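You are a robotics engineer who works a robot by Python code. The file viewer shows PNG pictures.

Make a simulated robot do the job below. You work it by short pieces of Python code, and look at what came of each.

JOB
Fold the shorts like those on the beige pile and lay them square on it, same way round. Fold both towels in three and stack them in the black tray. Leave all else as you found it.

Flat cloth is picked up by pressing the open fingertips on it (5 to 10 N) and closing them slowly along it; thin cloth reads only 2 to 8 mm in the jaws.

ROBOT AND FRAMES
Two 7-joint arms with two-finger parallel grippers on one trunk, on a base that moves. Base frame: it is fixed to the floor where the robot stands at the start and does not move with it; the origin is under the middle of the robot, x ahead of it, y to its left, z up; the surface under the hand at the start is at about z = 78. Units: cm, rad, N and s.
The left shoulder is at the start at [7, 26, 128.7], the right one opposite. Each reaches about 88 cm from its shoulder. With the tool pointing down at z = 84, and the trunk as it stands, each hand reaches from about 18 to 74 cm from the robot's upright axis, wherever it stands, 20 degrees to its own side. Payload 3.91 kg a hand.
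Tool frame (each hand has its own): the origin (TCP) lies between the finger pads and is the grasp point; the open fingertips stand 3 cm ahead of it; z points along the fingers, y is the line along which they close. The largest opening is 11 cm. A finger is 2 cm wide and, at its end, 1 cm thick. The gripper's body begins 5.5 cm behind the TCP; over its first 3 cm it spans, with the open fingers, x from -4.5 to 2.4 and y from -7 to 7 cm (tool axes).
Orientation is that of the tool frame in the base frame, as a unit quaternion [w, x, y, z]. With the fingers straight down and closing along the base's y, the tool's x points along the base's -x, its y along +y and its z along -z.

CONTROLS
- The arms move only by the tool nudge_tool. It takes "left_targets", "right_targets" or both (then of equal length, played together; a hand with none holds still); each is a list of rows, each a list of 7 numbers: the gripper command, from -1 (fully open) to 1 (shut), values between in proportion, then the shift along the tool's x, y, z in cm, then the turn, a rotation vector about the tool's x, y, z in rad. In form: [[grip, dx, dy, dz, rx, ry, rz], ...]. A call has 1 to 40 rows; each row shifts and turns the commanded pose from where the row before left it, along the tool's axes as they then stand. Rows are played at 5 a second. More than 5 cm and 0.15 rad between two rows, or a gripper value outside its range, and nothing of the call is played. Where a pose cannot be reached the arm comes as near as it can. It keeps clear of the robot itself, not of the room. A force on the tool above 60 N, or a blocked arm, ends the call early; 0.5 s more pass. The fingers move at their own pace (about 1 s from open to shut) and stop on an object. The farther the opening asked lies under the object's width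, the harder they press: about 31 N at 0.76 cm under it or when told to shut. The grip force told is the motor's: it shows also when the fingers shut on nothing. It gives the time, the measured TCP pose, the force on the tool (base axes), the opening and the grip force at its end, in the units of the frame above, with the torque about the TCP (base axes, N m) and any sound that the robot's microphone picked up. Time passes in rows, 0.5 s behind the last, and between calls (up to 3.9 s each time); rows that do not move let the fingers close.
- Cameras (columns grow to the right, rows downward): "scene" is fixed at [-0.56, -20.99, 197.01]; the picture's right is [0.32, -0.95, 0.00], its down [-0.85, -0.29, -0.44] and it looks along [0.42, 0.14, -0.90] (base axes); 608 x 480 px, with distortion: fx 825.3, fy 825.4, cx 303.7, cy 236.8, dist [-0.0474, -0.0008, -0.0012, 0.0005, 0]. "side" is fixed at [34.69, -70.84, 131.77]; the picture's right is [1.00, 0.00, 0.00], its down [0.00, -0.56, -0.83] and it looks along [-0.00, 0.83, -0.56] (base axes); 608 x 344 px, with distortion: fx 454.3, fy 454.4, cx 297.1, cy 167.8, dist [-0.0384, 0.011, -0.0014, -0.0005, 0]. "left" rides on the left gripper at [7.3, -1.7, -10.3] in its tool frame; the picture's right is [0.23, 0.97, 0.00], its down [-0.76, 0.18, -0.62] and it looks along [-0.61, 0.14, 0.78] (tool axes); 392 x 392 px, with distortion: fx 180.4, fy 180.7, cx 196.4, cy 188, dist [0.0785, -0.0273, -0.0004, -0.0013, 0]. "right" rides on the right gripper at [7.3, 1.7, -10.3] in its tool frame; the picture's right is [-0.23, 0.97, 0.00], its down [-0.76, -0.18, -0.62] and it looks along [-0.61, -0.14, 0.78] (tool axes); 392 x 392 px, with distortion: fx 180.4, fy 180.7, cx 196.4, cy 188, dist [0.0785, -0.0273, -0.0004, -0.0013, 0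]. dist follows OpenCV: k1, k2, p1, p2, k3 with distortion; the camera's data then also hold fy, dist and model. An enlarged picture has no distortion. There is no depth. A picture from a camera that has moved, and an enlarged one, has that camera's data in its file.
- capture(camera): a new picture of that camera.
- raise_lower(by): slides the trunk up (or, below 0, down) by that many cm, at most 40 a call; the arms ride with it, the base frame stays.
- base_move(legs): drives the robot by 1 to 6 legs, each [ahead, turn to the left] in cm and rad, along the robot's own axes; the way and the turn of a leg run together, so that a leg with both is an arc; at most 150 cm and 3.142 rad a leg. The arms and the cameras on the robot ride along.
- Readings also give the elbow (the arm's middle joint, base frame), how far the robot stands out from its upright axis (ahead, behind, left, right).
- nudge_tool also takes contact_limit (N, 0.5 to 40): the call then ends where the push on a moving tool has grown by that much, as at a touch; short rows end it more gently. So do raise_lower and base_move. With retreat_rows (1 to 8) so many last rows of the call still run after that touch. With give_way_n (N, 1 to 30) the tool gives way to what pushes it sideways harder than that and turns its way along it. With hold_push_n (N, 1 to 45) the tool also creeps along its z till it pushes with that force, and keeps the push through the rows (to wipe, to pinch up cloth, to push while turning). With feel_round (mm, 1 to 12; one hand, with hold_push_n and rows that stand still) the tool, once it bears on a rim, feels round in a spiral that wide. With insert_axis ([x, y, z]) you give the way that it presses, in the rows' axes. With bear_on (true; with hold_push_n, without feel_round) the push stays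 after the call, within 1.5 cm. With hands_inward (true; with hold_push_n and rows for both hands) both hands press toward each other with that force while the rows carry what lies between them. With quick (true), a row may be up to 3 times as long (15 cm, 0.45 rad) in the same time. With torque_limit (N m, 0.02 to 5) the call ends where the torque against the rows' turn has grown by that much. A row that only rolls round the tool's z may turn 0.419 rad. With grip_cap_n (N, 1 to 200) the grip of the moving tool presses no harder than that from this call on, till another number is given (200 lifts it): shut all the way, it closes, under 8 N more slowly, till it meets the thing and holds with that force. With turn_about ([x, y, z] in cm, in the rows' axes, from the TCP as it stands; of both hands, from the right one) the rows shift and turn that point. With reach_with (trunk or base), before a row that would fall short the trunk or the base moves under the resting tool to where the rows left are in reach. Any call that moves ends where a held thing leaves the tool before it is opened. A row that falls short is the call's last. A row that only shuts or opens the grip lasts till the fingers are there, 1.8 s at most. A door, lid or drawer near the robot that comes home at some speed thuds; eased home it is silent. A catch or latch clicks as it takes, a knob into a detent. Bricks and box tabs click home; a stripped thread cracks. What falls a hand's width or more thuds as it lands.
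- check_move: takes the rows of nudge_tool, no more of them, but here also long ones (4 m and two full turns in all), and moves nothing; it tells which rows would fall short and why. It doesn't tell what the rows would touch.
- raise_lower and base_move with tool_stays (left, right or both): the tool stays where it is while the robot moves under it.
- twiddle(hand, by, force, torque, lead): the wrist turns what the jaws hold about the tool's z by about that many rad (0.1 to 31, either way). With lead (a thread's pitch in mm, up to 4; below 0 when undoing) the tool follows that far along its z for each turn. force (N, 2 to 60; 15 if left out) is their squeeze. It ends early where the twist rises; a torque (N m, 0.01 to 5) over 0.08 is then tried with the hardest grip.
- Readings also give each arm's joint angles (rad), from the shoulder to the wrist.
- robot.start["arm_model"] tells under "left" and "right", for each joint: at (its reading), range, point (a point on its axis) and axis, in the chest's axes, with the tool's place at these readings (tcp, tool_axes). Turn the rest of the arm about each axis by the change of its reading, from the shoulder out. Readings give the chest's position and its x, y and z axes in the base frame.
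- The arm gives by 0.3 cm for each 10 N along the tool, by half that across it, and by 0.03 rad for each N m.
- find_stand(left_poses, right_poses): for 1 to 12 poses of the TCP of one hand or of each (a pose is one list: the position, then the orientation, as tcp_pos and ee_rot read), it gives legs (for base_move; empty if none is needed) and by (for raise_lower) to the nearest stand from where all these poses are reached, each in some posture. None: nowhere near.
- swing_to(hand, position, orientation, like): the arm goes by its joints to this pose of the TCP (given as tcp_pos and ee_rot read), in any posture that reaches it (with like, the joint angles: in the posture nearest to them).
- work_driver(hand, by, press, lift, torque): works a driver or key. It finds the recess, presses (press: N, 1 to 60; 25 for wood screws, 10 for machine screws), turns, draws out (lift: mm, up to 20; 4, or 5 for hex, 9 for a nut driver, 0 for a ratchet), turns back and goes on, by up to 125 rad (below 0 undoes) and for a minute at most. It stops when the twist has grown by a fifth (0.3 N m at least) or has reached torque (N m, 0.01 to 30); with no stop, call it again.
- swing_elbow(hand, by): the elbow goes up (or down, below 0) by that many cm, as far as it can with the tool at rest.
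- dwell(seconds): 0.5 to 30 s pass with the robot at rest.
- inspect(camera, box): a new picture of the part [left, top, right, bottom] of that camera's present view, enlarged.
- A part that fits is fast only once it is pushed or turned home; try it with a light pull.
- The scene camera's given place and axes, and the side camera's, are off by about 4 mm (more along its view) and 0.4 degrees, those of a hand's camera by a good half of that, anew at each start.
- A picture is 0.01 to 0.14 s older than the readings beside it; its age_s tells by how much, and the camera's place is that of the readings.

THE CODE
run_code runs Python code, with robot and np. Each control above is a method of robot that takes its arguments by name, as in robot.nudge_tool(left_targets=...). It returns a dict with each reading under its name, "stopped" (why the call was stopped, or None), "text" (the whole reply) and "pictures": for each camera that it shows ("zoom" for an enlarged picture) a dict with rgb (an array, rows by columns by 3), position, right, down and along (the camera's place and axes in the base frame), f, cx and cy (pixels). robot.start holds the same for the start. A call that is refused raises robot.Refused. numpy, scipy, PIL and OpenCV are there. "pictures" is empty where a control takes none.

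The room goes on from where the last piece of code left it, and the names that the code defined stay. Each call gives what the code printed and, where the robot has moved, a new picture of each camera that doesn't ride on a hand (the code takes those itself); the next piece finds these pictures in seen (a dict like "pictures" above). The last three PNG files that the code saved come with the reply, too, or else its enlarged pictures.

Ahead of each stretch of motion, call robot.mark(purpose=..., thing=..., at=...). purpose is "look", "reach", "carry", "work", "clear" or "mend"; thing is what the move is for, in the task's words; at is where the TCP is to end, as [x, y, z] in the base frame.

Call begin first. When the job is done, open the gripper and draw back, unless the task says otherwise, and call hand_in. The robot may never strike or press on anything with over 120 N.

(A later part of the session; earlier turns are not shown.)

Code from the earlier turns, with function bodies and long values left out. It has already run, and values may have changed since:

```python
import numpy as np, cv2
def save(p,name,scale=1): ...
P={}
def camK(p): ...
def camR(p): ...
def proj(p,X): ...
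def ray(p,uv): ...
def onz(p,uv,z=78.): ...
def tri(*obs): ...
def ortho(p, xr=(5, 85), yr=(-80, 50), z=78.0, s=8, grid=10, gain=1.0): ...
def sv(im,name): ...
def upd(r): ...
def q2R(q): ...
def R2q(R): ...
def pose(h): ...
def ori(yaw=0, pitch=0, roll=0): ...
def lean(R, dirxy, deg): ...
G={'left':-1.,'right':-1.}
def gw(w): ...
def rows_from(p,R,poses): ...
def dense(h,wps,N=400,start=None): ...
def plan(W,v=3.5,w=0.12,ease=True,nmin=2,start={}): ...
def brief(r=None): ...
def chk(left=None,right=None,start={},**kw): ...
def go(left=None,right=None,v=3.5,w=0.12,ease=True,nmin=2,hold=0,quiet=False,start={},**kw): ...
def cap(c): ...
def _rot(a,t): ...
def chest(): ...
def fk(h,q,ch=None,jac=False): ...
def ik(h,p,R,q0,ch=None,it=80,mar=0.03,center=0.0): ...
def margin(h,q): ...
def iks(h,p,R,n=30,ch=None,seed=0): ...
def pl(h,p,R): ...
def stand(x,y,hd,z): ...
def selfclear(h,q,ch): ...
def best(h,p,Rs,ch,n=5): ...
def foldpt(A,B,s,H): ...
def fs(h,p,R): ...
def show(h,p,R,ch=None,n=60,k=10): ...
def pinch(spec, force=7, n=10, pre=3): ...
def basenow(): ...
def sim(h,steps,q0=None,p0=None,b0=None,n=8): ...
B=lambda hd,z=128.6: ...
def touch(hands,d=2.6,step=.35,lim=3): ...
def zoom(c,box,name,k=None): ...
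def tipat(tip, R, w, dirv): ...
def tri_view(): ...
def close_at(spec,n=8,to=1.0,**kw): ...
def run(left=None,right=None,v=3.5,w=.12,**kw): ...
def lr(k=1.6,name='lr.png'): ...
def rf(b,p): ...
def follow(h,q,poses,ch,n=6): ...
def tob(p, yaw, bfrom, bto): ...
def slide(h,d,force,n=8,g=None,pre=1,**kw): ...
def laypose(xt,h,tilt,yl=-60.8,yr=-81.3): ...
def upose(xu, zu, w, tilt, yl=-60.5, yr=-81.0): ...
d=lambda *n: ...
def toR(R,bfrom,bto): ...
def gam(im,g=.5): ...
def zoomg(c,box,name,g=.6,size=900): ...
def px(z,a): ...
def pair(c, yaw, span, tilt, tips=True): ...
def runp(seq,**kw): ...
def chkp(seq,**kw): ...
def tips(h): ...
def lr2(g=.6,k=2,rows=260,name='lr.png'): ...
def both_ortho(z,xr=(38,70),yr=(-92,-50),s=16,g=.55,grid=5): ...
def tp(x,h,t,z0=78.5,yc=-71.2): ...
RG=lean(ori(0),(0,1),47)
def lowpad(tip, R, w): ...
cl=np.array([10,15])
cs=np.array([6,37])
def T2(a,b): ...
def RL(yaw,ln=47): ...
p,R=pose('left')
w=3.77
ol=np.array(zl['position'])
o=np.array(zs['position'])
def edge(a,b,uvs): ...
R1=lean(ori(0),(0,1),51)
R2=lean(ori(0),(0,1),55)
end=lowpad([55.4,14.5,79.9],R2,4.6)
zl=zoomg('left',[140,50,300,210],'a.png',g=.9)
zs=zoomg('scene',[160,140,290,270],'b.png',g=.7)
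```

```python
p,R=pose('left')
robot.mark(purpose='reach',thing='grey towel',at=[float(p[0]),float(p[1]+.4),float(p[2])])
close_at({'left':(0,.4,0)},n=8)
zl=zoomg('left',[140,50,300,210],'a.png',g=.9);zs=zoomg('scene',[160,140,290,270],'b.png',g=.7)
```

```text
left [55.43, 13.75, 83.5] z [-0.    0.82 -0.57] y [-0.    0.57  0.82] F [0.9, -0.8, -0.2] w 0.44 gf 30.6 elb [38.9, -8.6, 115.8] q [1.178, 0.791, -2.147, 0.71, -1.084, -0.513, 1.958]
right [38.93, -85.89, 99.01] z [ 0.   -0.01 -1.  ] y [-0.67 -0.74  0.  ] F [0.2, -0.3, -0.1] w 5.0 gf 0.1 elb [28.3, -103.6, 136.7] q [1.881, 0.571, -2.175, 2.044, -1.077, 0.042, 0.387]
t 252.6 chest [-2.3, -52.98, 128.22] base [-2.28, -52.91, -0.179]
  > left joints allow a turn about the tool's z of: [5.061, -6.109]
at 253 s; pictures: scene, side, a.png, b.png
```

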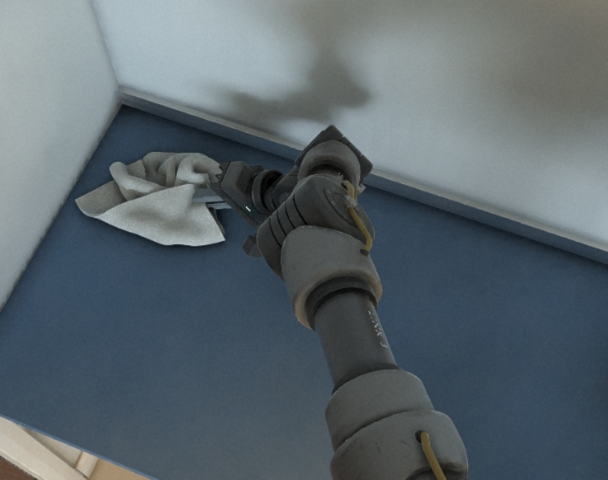

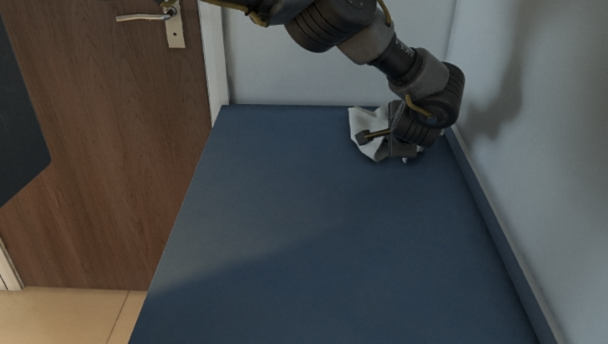

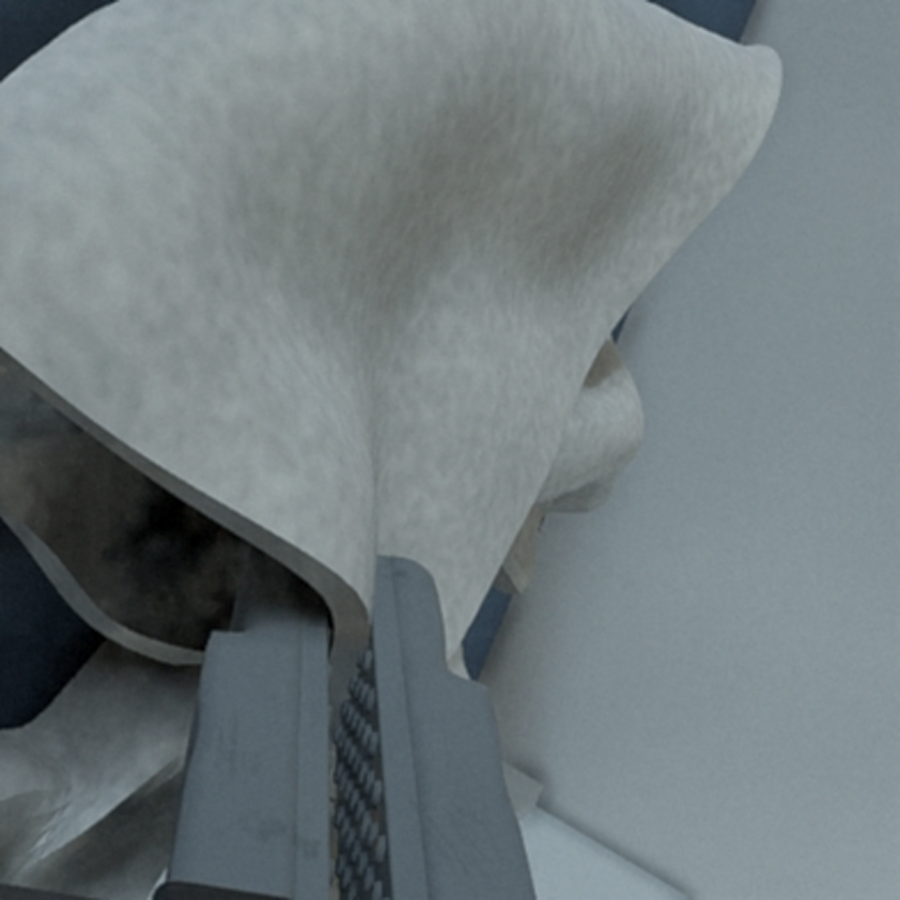

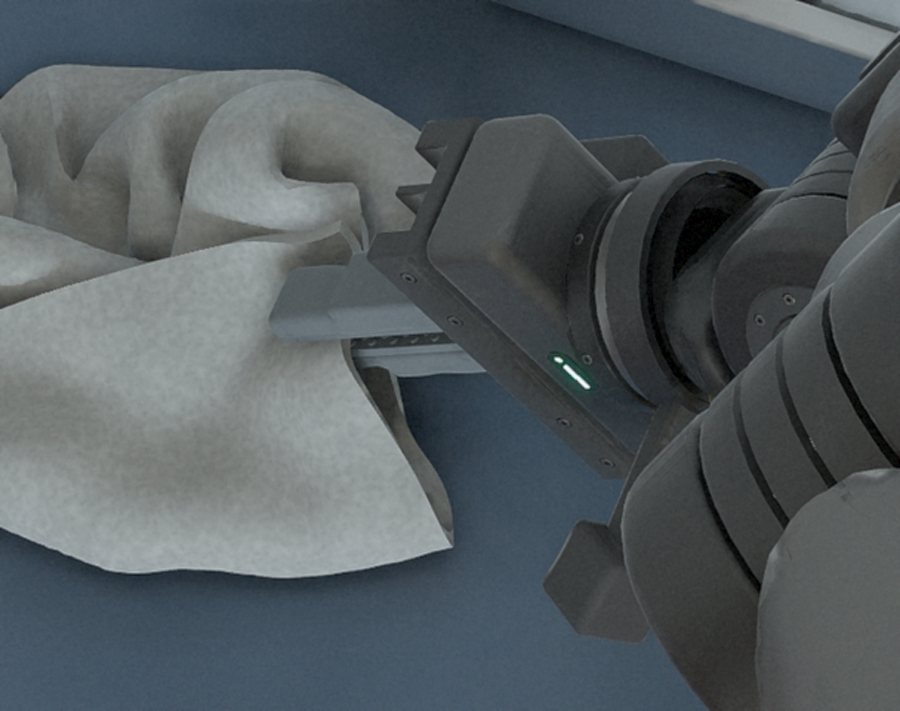

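```python
b0=basenow();b1=b0.copy();b1[2]=30
q=sim('left',[([55,8,89],RL(-8,50)),([52.5,-2,90],RL(-25,45)),([49,-11,88],RL(-40,42)),([49,-11,88],RL(-40,42),b1),([38,-22,85],RL(-70,42),b1),([28,-29,82],RL(-85,42),b1)])
robot.mark(purpose='work',thing='grey towel',at=[49,-11,88])
run(left=[([55,8,89],RL(-8,50),1),([52.5,-2,90],RL(-25,45),1),([49,-11,88],RL(-40,42),1)],v=2.5,w=.1)
cap('left');sv(cv2.resize(gam(P['left']['rgb'],.8),None,fx=2,fy=2,interpolation=cv2.INTER_CUBIC),'c.png')
```

```text
l [55.  8. 89.] [ -1.89 -53.06 -10.29 128.22] err 0.0 m 0.15 clr 16.9 [ 1.32  1.   -1.94  1.23 -1.31 -0.76  2.02] elb [ 36.22  -2.83 121.38]
l [52.5 -2.  90. ] [ -1.89 -53.06 -10.29 128.22] err 0.0 m 0.03 clr 18.5 [ 1.4   1.03 -2.    1.7  -1.44 -0.86  2.19] elb [ 35.83  -2.03 123.14]
l [ 49. -11.  88.] [ -1.89 -53.06 -10.29 128.22] err 0.0 m 0.03 clr 17.6 [ 1.46  0.87 -2.24  1.97 -1.44 -0.94  2.41] elb [ 39.59  -6.39 123.32]
l [ 49. -11.  88.] [ -1.89 -53.06  30.   128.22] err 0.0 m 0.05 clr 10.0 [ 1.41  0.05 -2.02  1.25 -1.1  -0.75  1.59] elb [ 23.51  -9.52 120.72]
l [ 38. -22.  85.] [ -1.89 -53.06  30.   128.22] err 0.0 m 0.37 clr 10.3 [ 1.33  0.2  -2.1   1.85 -0.89 -1.1   1.31] elb [ 19.72  -5.07 117.64]
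l [ 28. -29.  82.] [ -1.89 -53.06  30.   128.22] err 0.0 m 0.07 clr 10.1 [ 1.33  0.07 -2.5   2.08 -0.35 -1.33  1.04] elb [ 21.77  -8.42 116.95]
14 rows: every row is in reach
left [48.88, -10.99, 87.98] z [ 0.43  0.51 -0.74] y [0.48 0.57 0.67] F [1.0, -0.4, 0.2] w 0.41 gf 30.7 elb [40.1, -7.0, 124.1] q [1.492, 0.846, -2.313, 1.981, -1.395, -0.929, 2.428]
right [38.94, -85.91, 98.99] z [ 0.   -0.01 -1.  ] y [-0.67 -0.74  0.  ] F [0.3, -0.4, 0.2] w 5.0 gf 0.0 elb [28.3, -103.6, 136.7] q [1.881, 0.571, -2.175, 2.044, -1.077, 0.04, 0.387]
t 255.9 chest [-2.28, -53.0, 128.27] base [-2.28, -52.91, -0.179]
  > left joints allow a turn about the tool's z of: [5.411, -0.524]
at 256 s; pictures: scene, side, c.png
```

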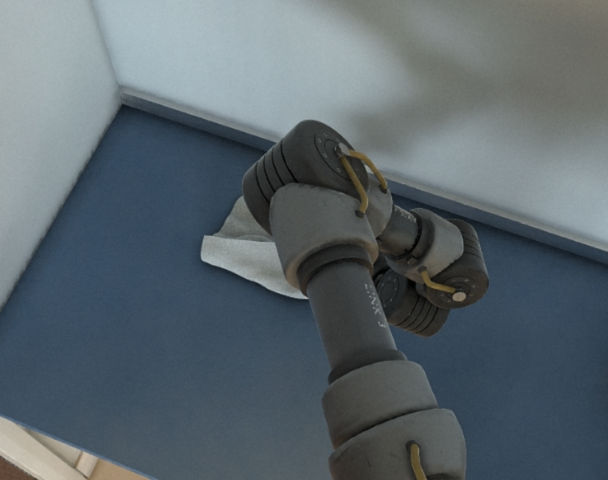

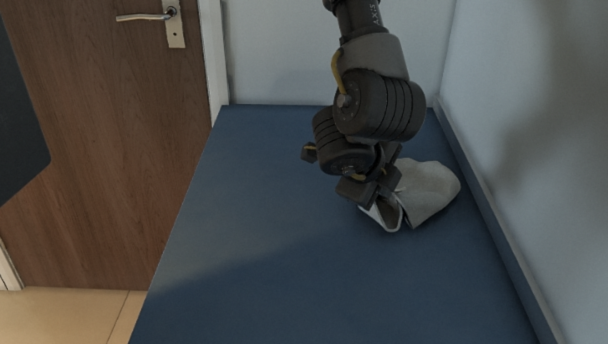

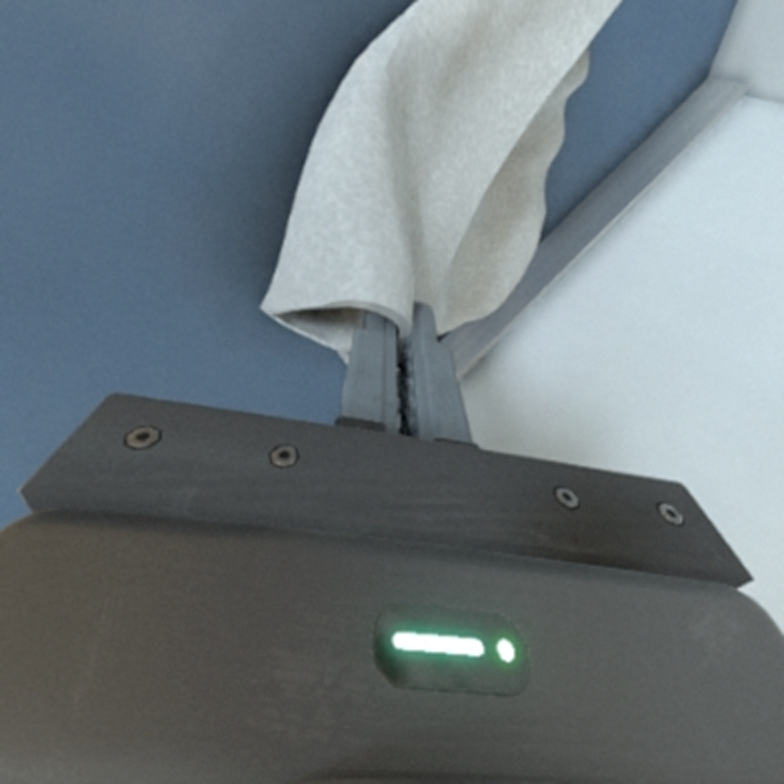

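```python
robot.mark(purpose='work',thing='grey towel',at=[49,-11,88])
r=upd(robot.base_move(legs=[[0,float(np.radians(40.3))]],tool_stays='left'));brief(r);print(basenow())
zs=zoomg('scene',[170,130,400,360],'a.png',g=.7);zd=zoomg('side',[330,120,500,260],'b.png',g=.7)
cap('left');sv(cv2.resize(gam(P['left']['rgb'],.8),None,fx=2,fy=2,interpolation=cv2.INTER_CUBIC),'c.png')
```

```text
left [48.36, -10.38, 87.93] z [ 0.43  0.52 -0.74] y [0.47 0.57 0.67] F [0.7, 0.2, 0.0] w 0.41 gf 30.8 elb [23.6, -9.8, 122.0] q [1.447, 0.01, -2.119, 1.262, -1.072, -0.695, 1.667]
right [50.49, -50.75, 99.0] z [ 0. -0. -1.] y [-0.01 -1.    0.  ] F [0.1, -0.2, 0.1] w 5.0 gf 0.1 elb [54.1, -71.2, 136.5] q [1.874, 0.576, -2.166, 2.04, -1.086, 0.044, 0.375]
t 262.7 chest [-2.29, -52.98, 128.25] base [-2.54, -52.95, 0.539]
[ -1.93 -52.77  30.78 128.25]
at 263 s; pictures: scene, side, a.png, b.png, c.png
```

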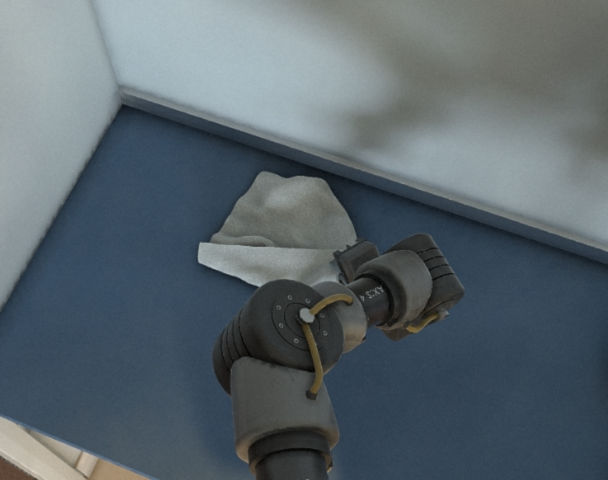

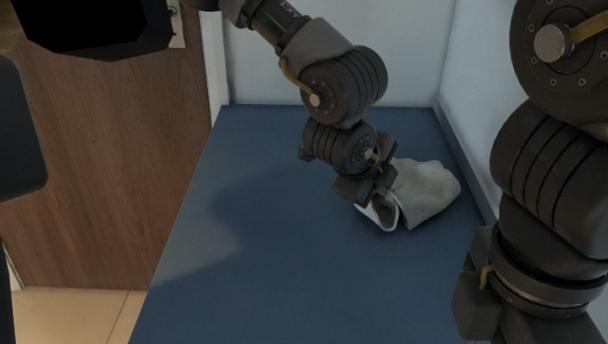

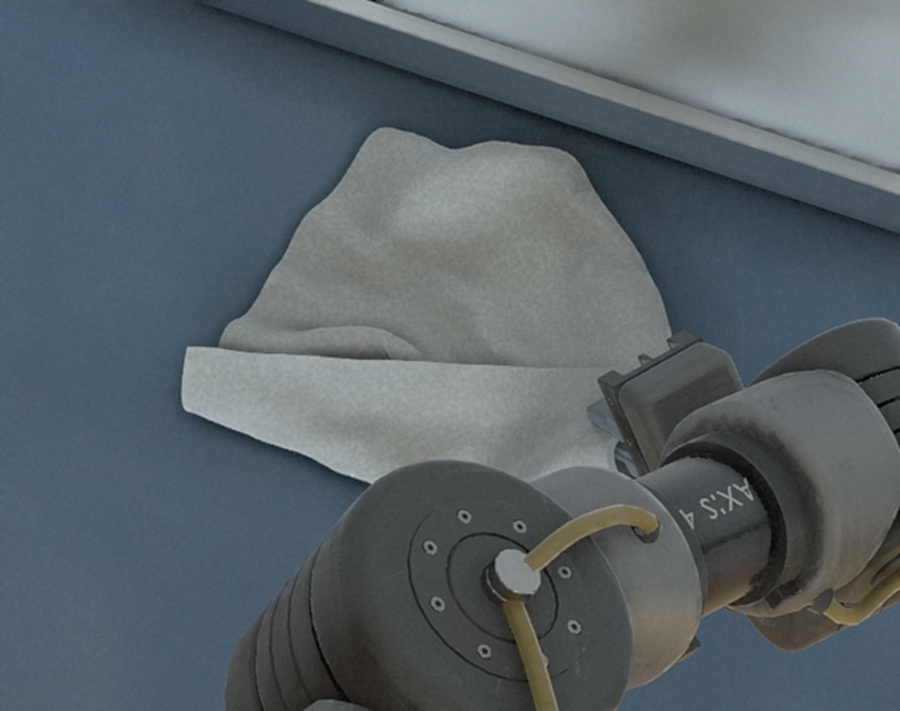

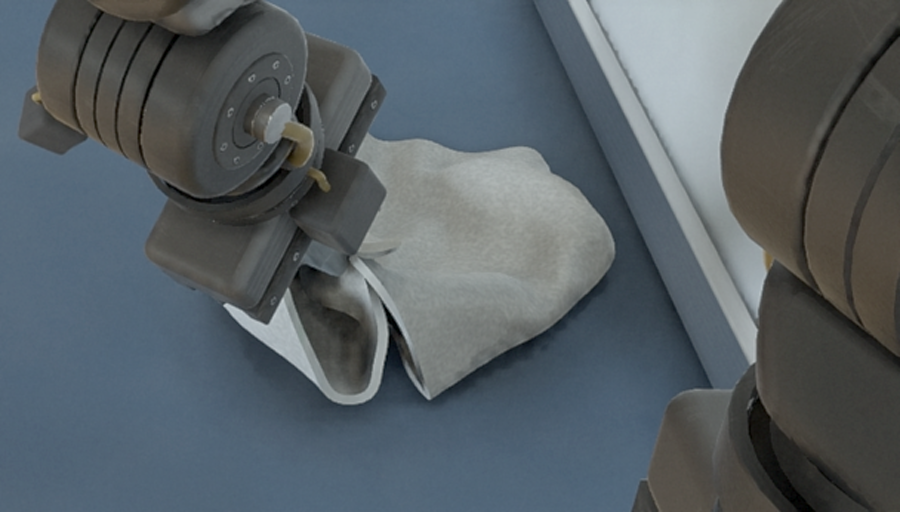

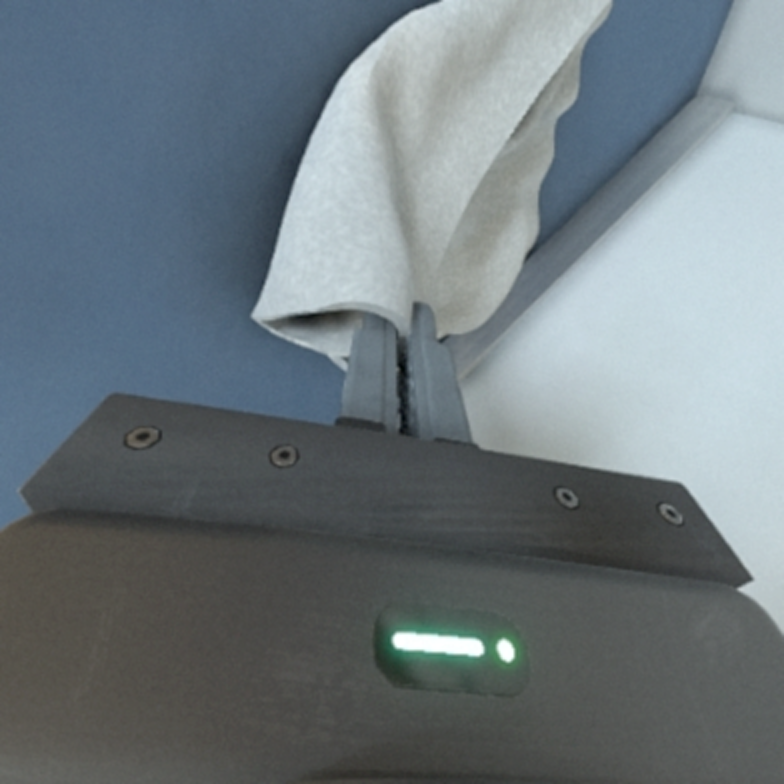

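```python
zd=zoomg('side',[360,170,430,240],'b.png',g=.7)
cap('right');sv(cv2.resize(gam(P['right']['rgb'],.8),None,fx=2,fy=2,interpolation=cv2.INTER_CUBIC),'c.png')
p,R=pose('left')
for x in(-1,1):
    q=p+R.apply([x,0,3]);print(q,proj(zd,q[None])*zd['k'],proj(P['right'],q[None]))
zl=zoomg('left',[120,60,300,240],'a.png',g=.9)
```

```text
[50.41 -9.45 85.71] [[419.39 150.34]] [[-65.61 182.69]]
[48.87 -8.19 85.71] [[344.41 118.06]] [[-61.65 191.79]]
at 263 s; pictures: b.png, c.png, a.png
```

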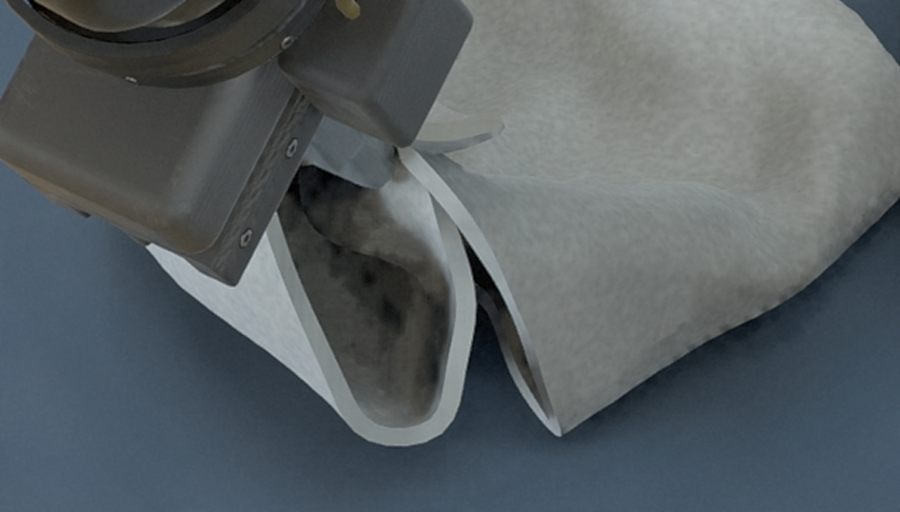

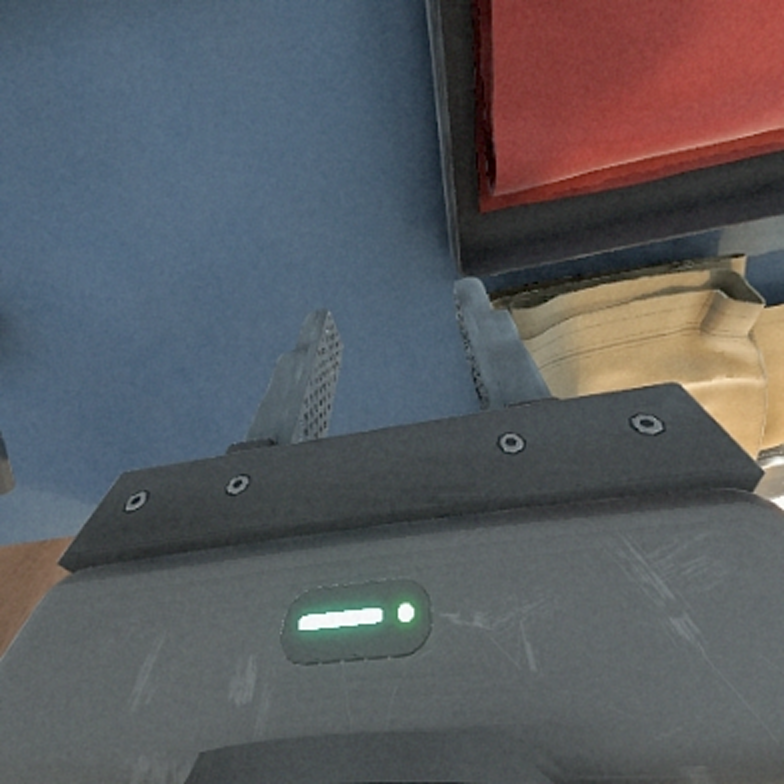

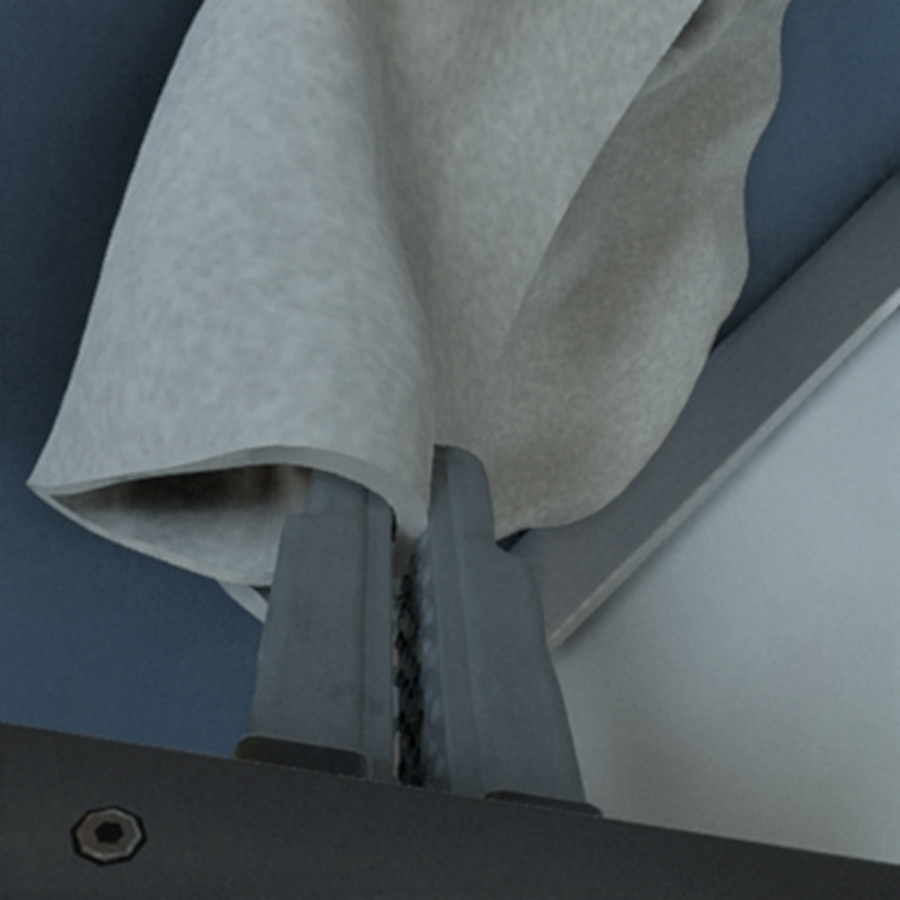

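```python
b1=basenow()
W=[([46,-14,100],RL(-48,40),1),([38,-22,121],RL(-65,35),1)]
q=sim('left',[(w[0],w[1],b1) for w in W])
robot.mark(purpose='work',thing='grey towel',at=[38,-22,121])
run(left=W,v=3,w=.1,hold=4)
zd=zoomg('side',[200,0,480,280],'b.png',g=.7);zs=zoomg('scene',[250,150,550,450],'a.png',g=.7)
lr2(g=.75,k=1.6,rows=392,name='c.png')
```

```text
l [ 46. -14. 100.] [ -1.93 -52.77  30.78 128.25] err 0.0 m 0.13 clr 10.0 [ 1.65  0.1  -1.94  1.65 -1.34 -0.63  1.78] elb [ 22.49  -6.88 130.33]
l [ 38. -22. 121.] [ -1.93 -52.77  30.78 128.25] err 0.0 m 0.07 clr 8.7 [ 2.21  0.17 -1.79  2.12 -1.32 -0.1   1.85] elb [ 14.92  -8.4  150.44]
15 rows: every row is in reach
left [38.0, -22.01, 121.05] z [ 0.52  0.24 -0.82] y [0.74 0.35 0.57] F [0.4, 0.4, 0.1] w 0.41 gf 30.9 elb [13.9, -9.8, 152.6] q [2.293, 0.15, -1.894, 2.124, -1.199, -0.08, 1.862]
right [50.49, -50.79, 99.0] z [ 0. -0. -1.] y [-0.01 -1.    0.  ] F [0.4, -0.3, 0.0] w 5.0 gf 0.0 elb [54.1, -71.2, 136.5] q [1.874, 0.576, -2.166, 2.04, -1.086, 0.042, 0.375]
t 266.6 chest [-2.29, -53.0, 128.31] base [-2.54, -52.95, 0.539]
  > left joints allow a turn about the tool's z of: [4.887, -1.047]
at 269 s; pictures: scene, side, b.png, a.png, c.png
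```

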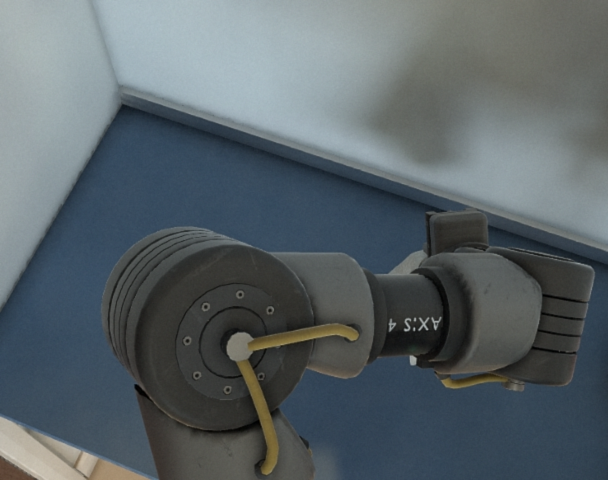

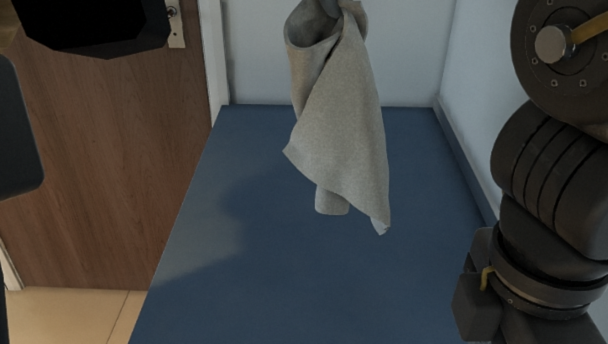

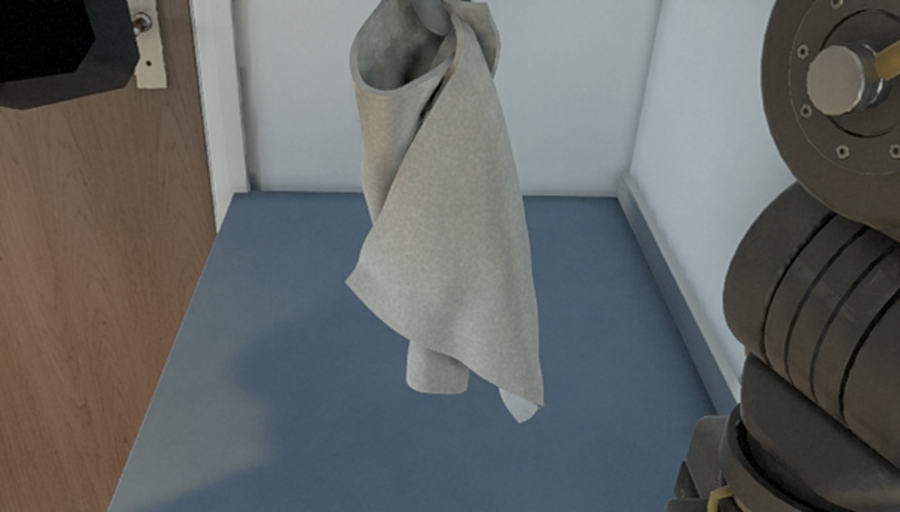

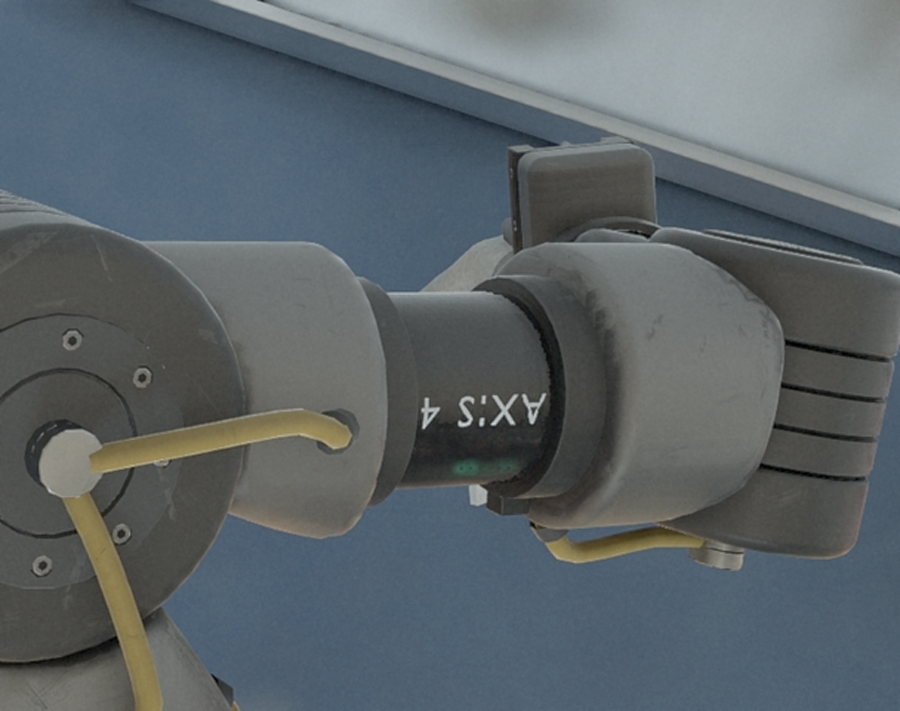

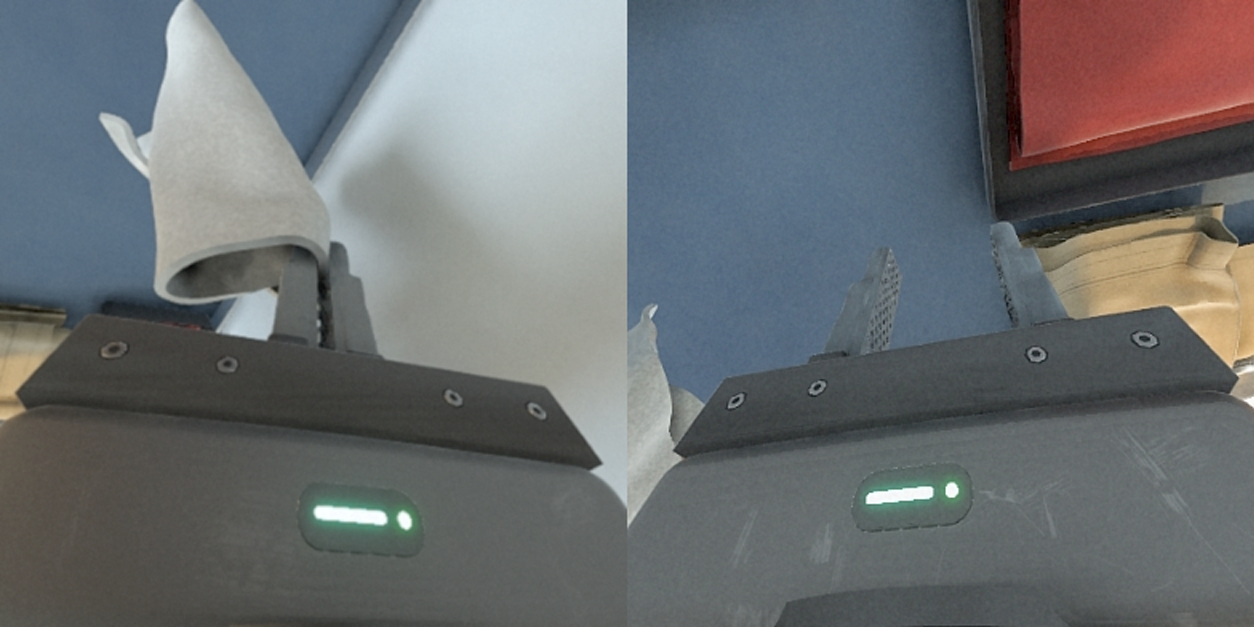

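```python
print('G2',tri((zd,px(zd,(346,283))),(P['left'],(100/1.6,115/1.6))),tri((zd,px(zd,(346,283))),(zs,px(zs,(470,503)))))
for uv in[(543,405),(520,422)]:
    print('G3',uv,tri((zd,px(zd,uv)),(P['right'],(657/1.6-392,305/1.6))))
zr=zoomg('right',[0,170,110,310],'a.png',g=.8)
zd2=zoomg('side',[270,130,410,250],'b.png',g=.7)
zl=zoomg('left',[40,0,240,200],'c.png',g=.8)
```

```text
G2 (array([ 33.14, -23.02, 101.49]), [0.27, 0.27]) (array([ 32.58, -23.09, 101.33]), [0.31, 0.31])
G3 (543, 405) (array([ 47.6 , -23.53,  89.32]), [1.19, 1.19])
G3 (520, 422) (array([ 46.51, -21.37,  86.73]), [0.37, 0.37])
at 270 s; pictures: a.png, b.png, c.png
```

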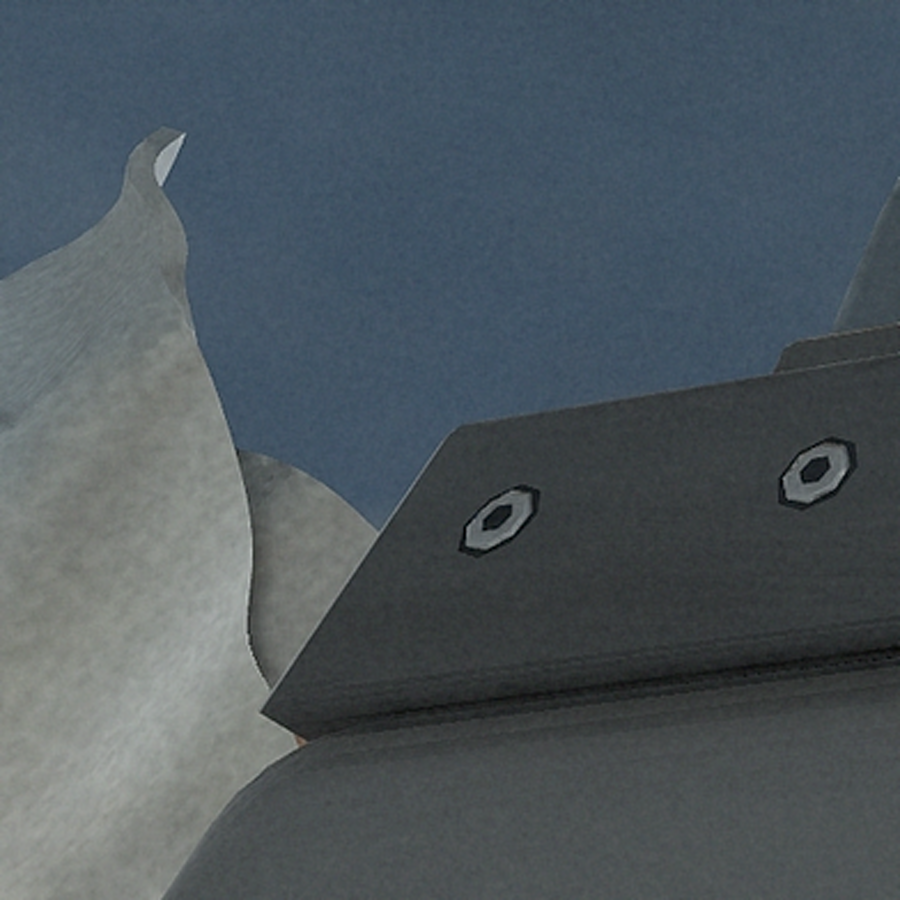

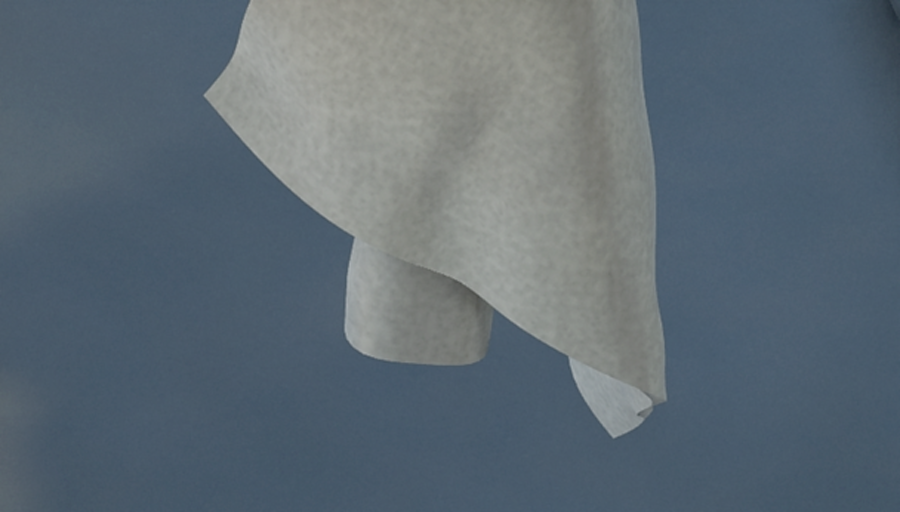

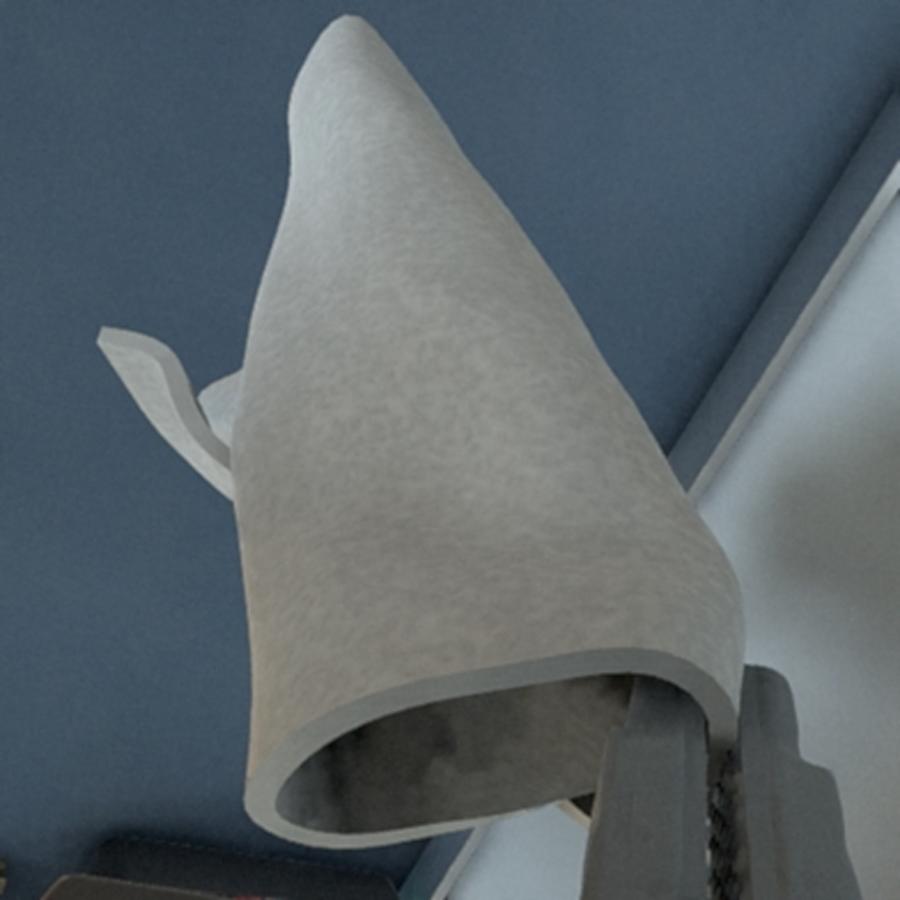

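```python
Rh=RL(-65,35)
W=[([44,-25.5,116],Rh,1),([46,-27.5,112.8],Rh,1),([42,-29.3,110],Rh,1),([37.5,-29,107.5],Rh,1)]
q=sim('left',[(w[0],w[1],b1) for w in W])
robot.mark(purpose='work',thing='grey towel',at=[37.5,-29,107.5])
run(left=W,v=1.6,w=.1)
zd=zoomg('side',[290,150,480,310],'b.png',g=.7);zs=zoomg('scene',[330,170,590,430],'a.png',g=.7)
zr=zoomg('right',[0,100,180,280],'c.png',g=.8)
```

```text
l [ 44.  -25.5 116. ] [ -1.93 -52.77  30.78 128.25] err 0.0 m 0.27 clr 7.1 [ 2.16 -0.02 -1.95  1.9  -1.16 -0.15  1.81] elb [ 19.75 -13.92 148.43]
l [ 46.  -27.5 112.8] [ -1.93 -52.77  30.78 128.25] err 0.0 m 0.30 clr 7.0 [ 2.08 -0.1  -1.97  1.81 -1.16 -0.2   1.8 ] elb [ 22.27 -15.81 145.53]
l [ 42.  -29.3 110. ] [ -1.93 -52.77  30.78 128.25] err 0.0 m 0.26 clr 6.8 [ 2.06 -0.14 -1.97  1.96 -1.21 -0.28  1.99] elb [ 23.08 -16.91 144.69]
l [ 37.5 -29.  107.5] [ -1.93 -52.77  30.78 128.25] err 0.0 m 0.24 clr 6.7 [ 2.05 -0.16 -2.01  2.14 -1.23 -0.37  2.18] elb [ 23.44 -17.42 144.27]
17 rows: every row is in reach
left [37.52, -28.98, 107.46] z [ 0.52  0.24 -0.82] y [0.74 0.34 0.57] F [0.7, 0.2, -0.4] w 0.37 gf 31.1 elb [23.5, -17.3, 144.2] q [2.053, -0.154, -2.014, 2.145, -1.227, -0.372, 2.175]
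right [50.49, -50.76, 99.0] z [ 0. -0. -1.] y [-0.01 -1.    0.  ] F [0.2, -0.3, 0.0] w 5.0 gf 0.0 elb [54.1, -71.2, 136.5] q [1.873, 0.576, -2.166, 2.039, -1.086, 0.042, 0.375]
t 273.2 chest [-2.29, -52.97, 128.31] base [-2.54, -52.95, 0.539]
  > left joints allow a turn about the tool's z of: [5.061, -0.698]
at 275 s; pictures: scene, side, b.png, a.png, c.png
```

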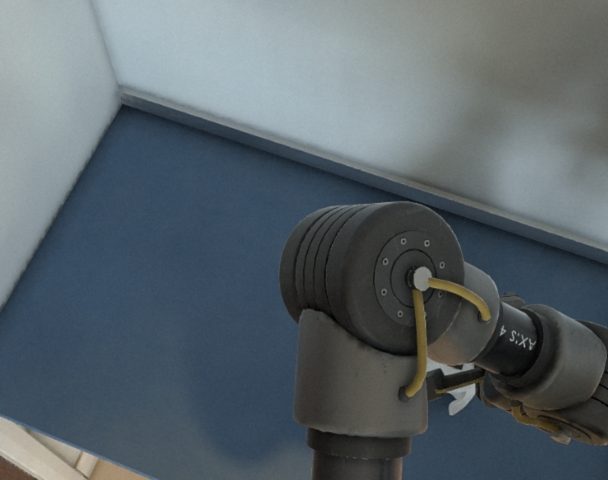

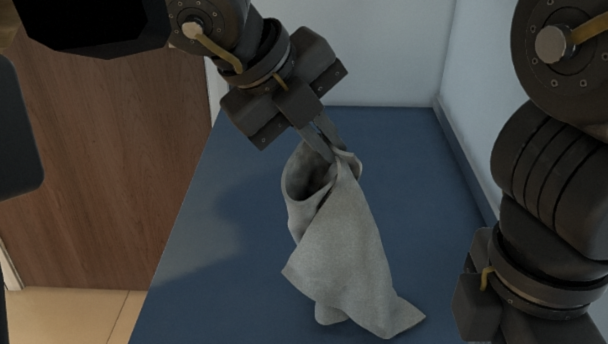

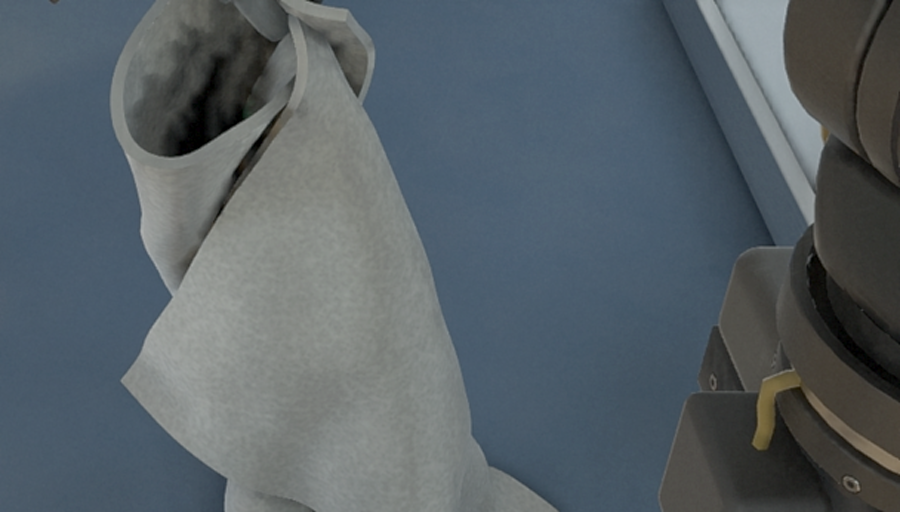

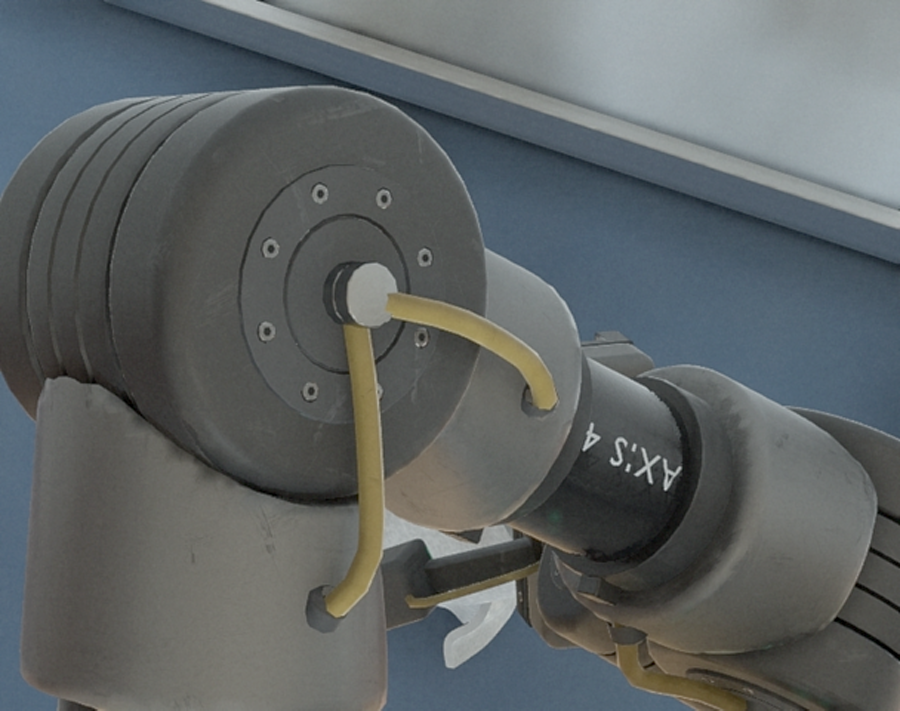

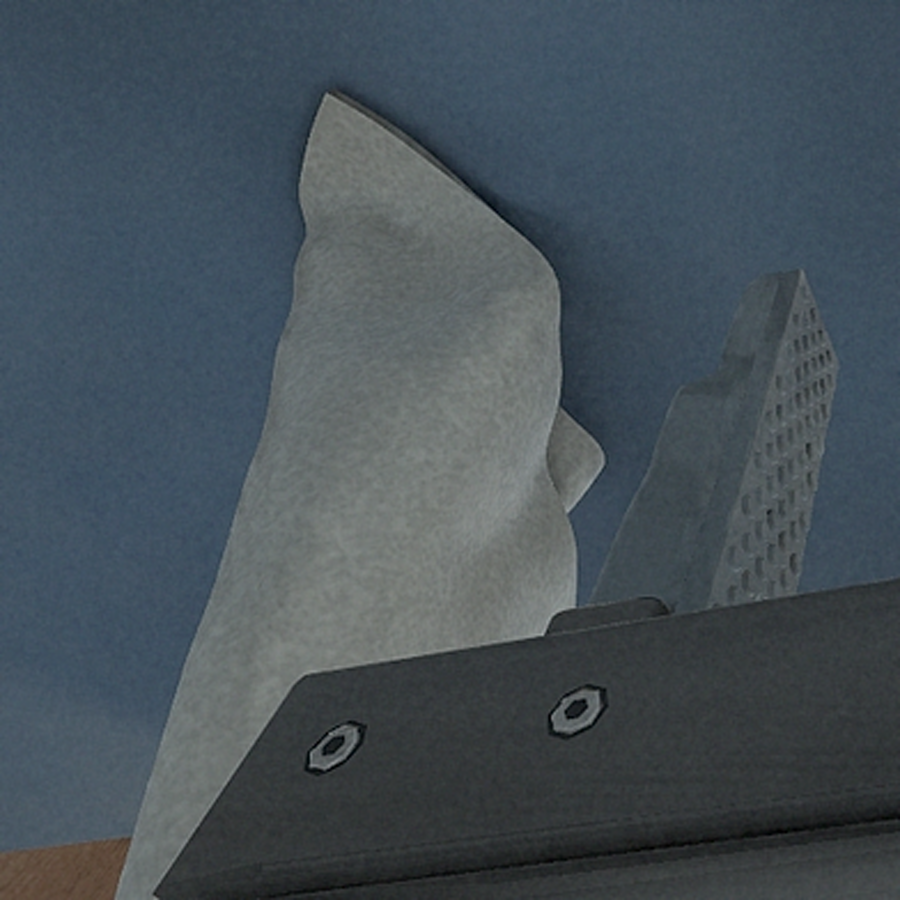

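```python
print(onz(seen['side'],[(425,317)],78.5),onz(zr,[px(zr,(328,93))],78.5))
W=[([34,-22.5,101],RL(-62,33),1),([30.5,-15,94],RL(-58,30),1),([28.5,-8.5,87.5],RL(-55,28),1)]
q=sim('left',[(w[0],w[1],b1) for w in W])
robot.mark(purpose='work',thing='grey towel',at=[28.5,-8.5,87.5])
run(left=W,v=2,w=.1)
zd=zoomg('side',[200,170,460,344],'b.png',g=.7);zs=zoomg('scene',[260,220,520,480],'a.png',g=.7)
lr2(g=.75,k=1.6,rows=392,name='c.png')
```

```text
[[ 52.73 -29.69  78.5 ]] [[ 53.31 -30.12  78.5 ]]
l [ 34.  -22.5 101. ] [ -1.93 -52.77  30.78 128.25] err 0.0 m 0.24 clr 7.0 [ 1.9  -0.03 -2.17  2.22 -1.21 -0.56  2.17] elb [ 23.39 -11.67 139.02]
l [ 30.5 -15.   94. ] [ -1.93 -52.77  30.78 128.25] err 0.0 m 0.26 clr 9.3 [ 1.71  0.23 -2.23  2.18 -1.15 -0.72  1.94] elb [ 19.28  -2.64 131.49]
l [28.5 -8.5 87.5] [ -1.93 -52.77  30.78 128.25] err 0.0 m 0.33 clr 12.4 [ 1.49  0.51 -2.15  2.03 -1.   -0.81  1.5 ] elb [ 11.37   4.29 123.92]
18 rows: every row is in reach
left [28.43, -8.4, 87.53] z [ 0.39  0.27 -0.88] y [0.72 0.5  0.47] F [0.3, 0.0, 0.0] w 0.37 gf 30.3 elb [11.3, 4.4, 124.2] q [1.501, 0.513, -2.162, 2.03, -0.977, -0.81, 1.491]
right [50.47, -50.76, 99.0] z [ 0. -0. -1.] y [-0.01 -1.    0.  ] F [0.2, -0.2, -0.1] w 5.0 gf 0.1 elb [54.1, -71.2, 136.5] q [1.874, 0.576, -2.166, 2.04, -1.086, 0.042, 0.375]
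t 278.7 chest [-2.31, -52.96, 128.29] base [-2.54, -52.95, 0.539]
  > left joints allow a turn about the tool's z of: [4.538, -1.571]
at 279 s; pictures: scene, side, b.png, a.png, c.png
```

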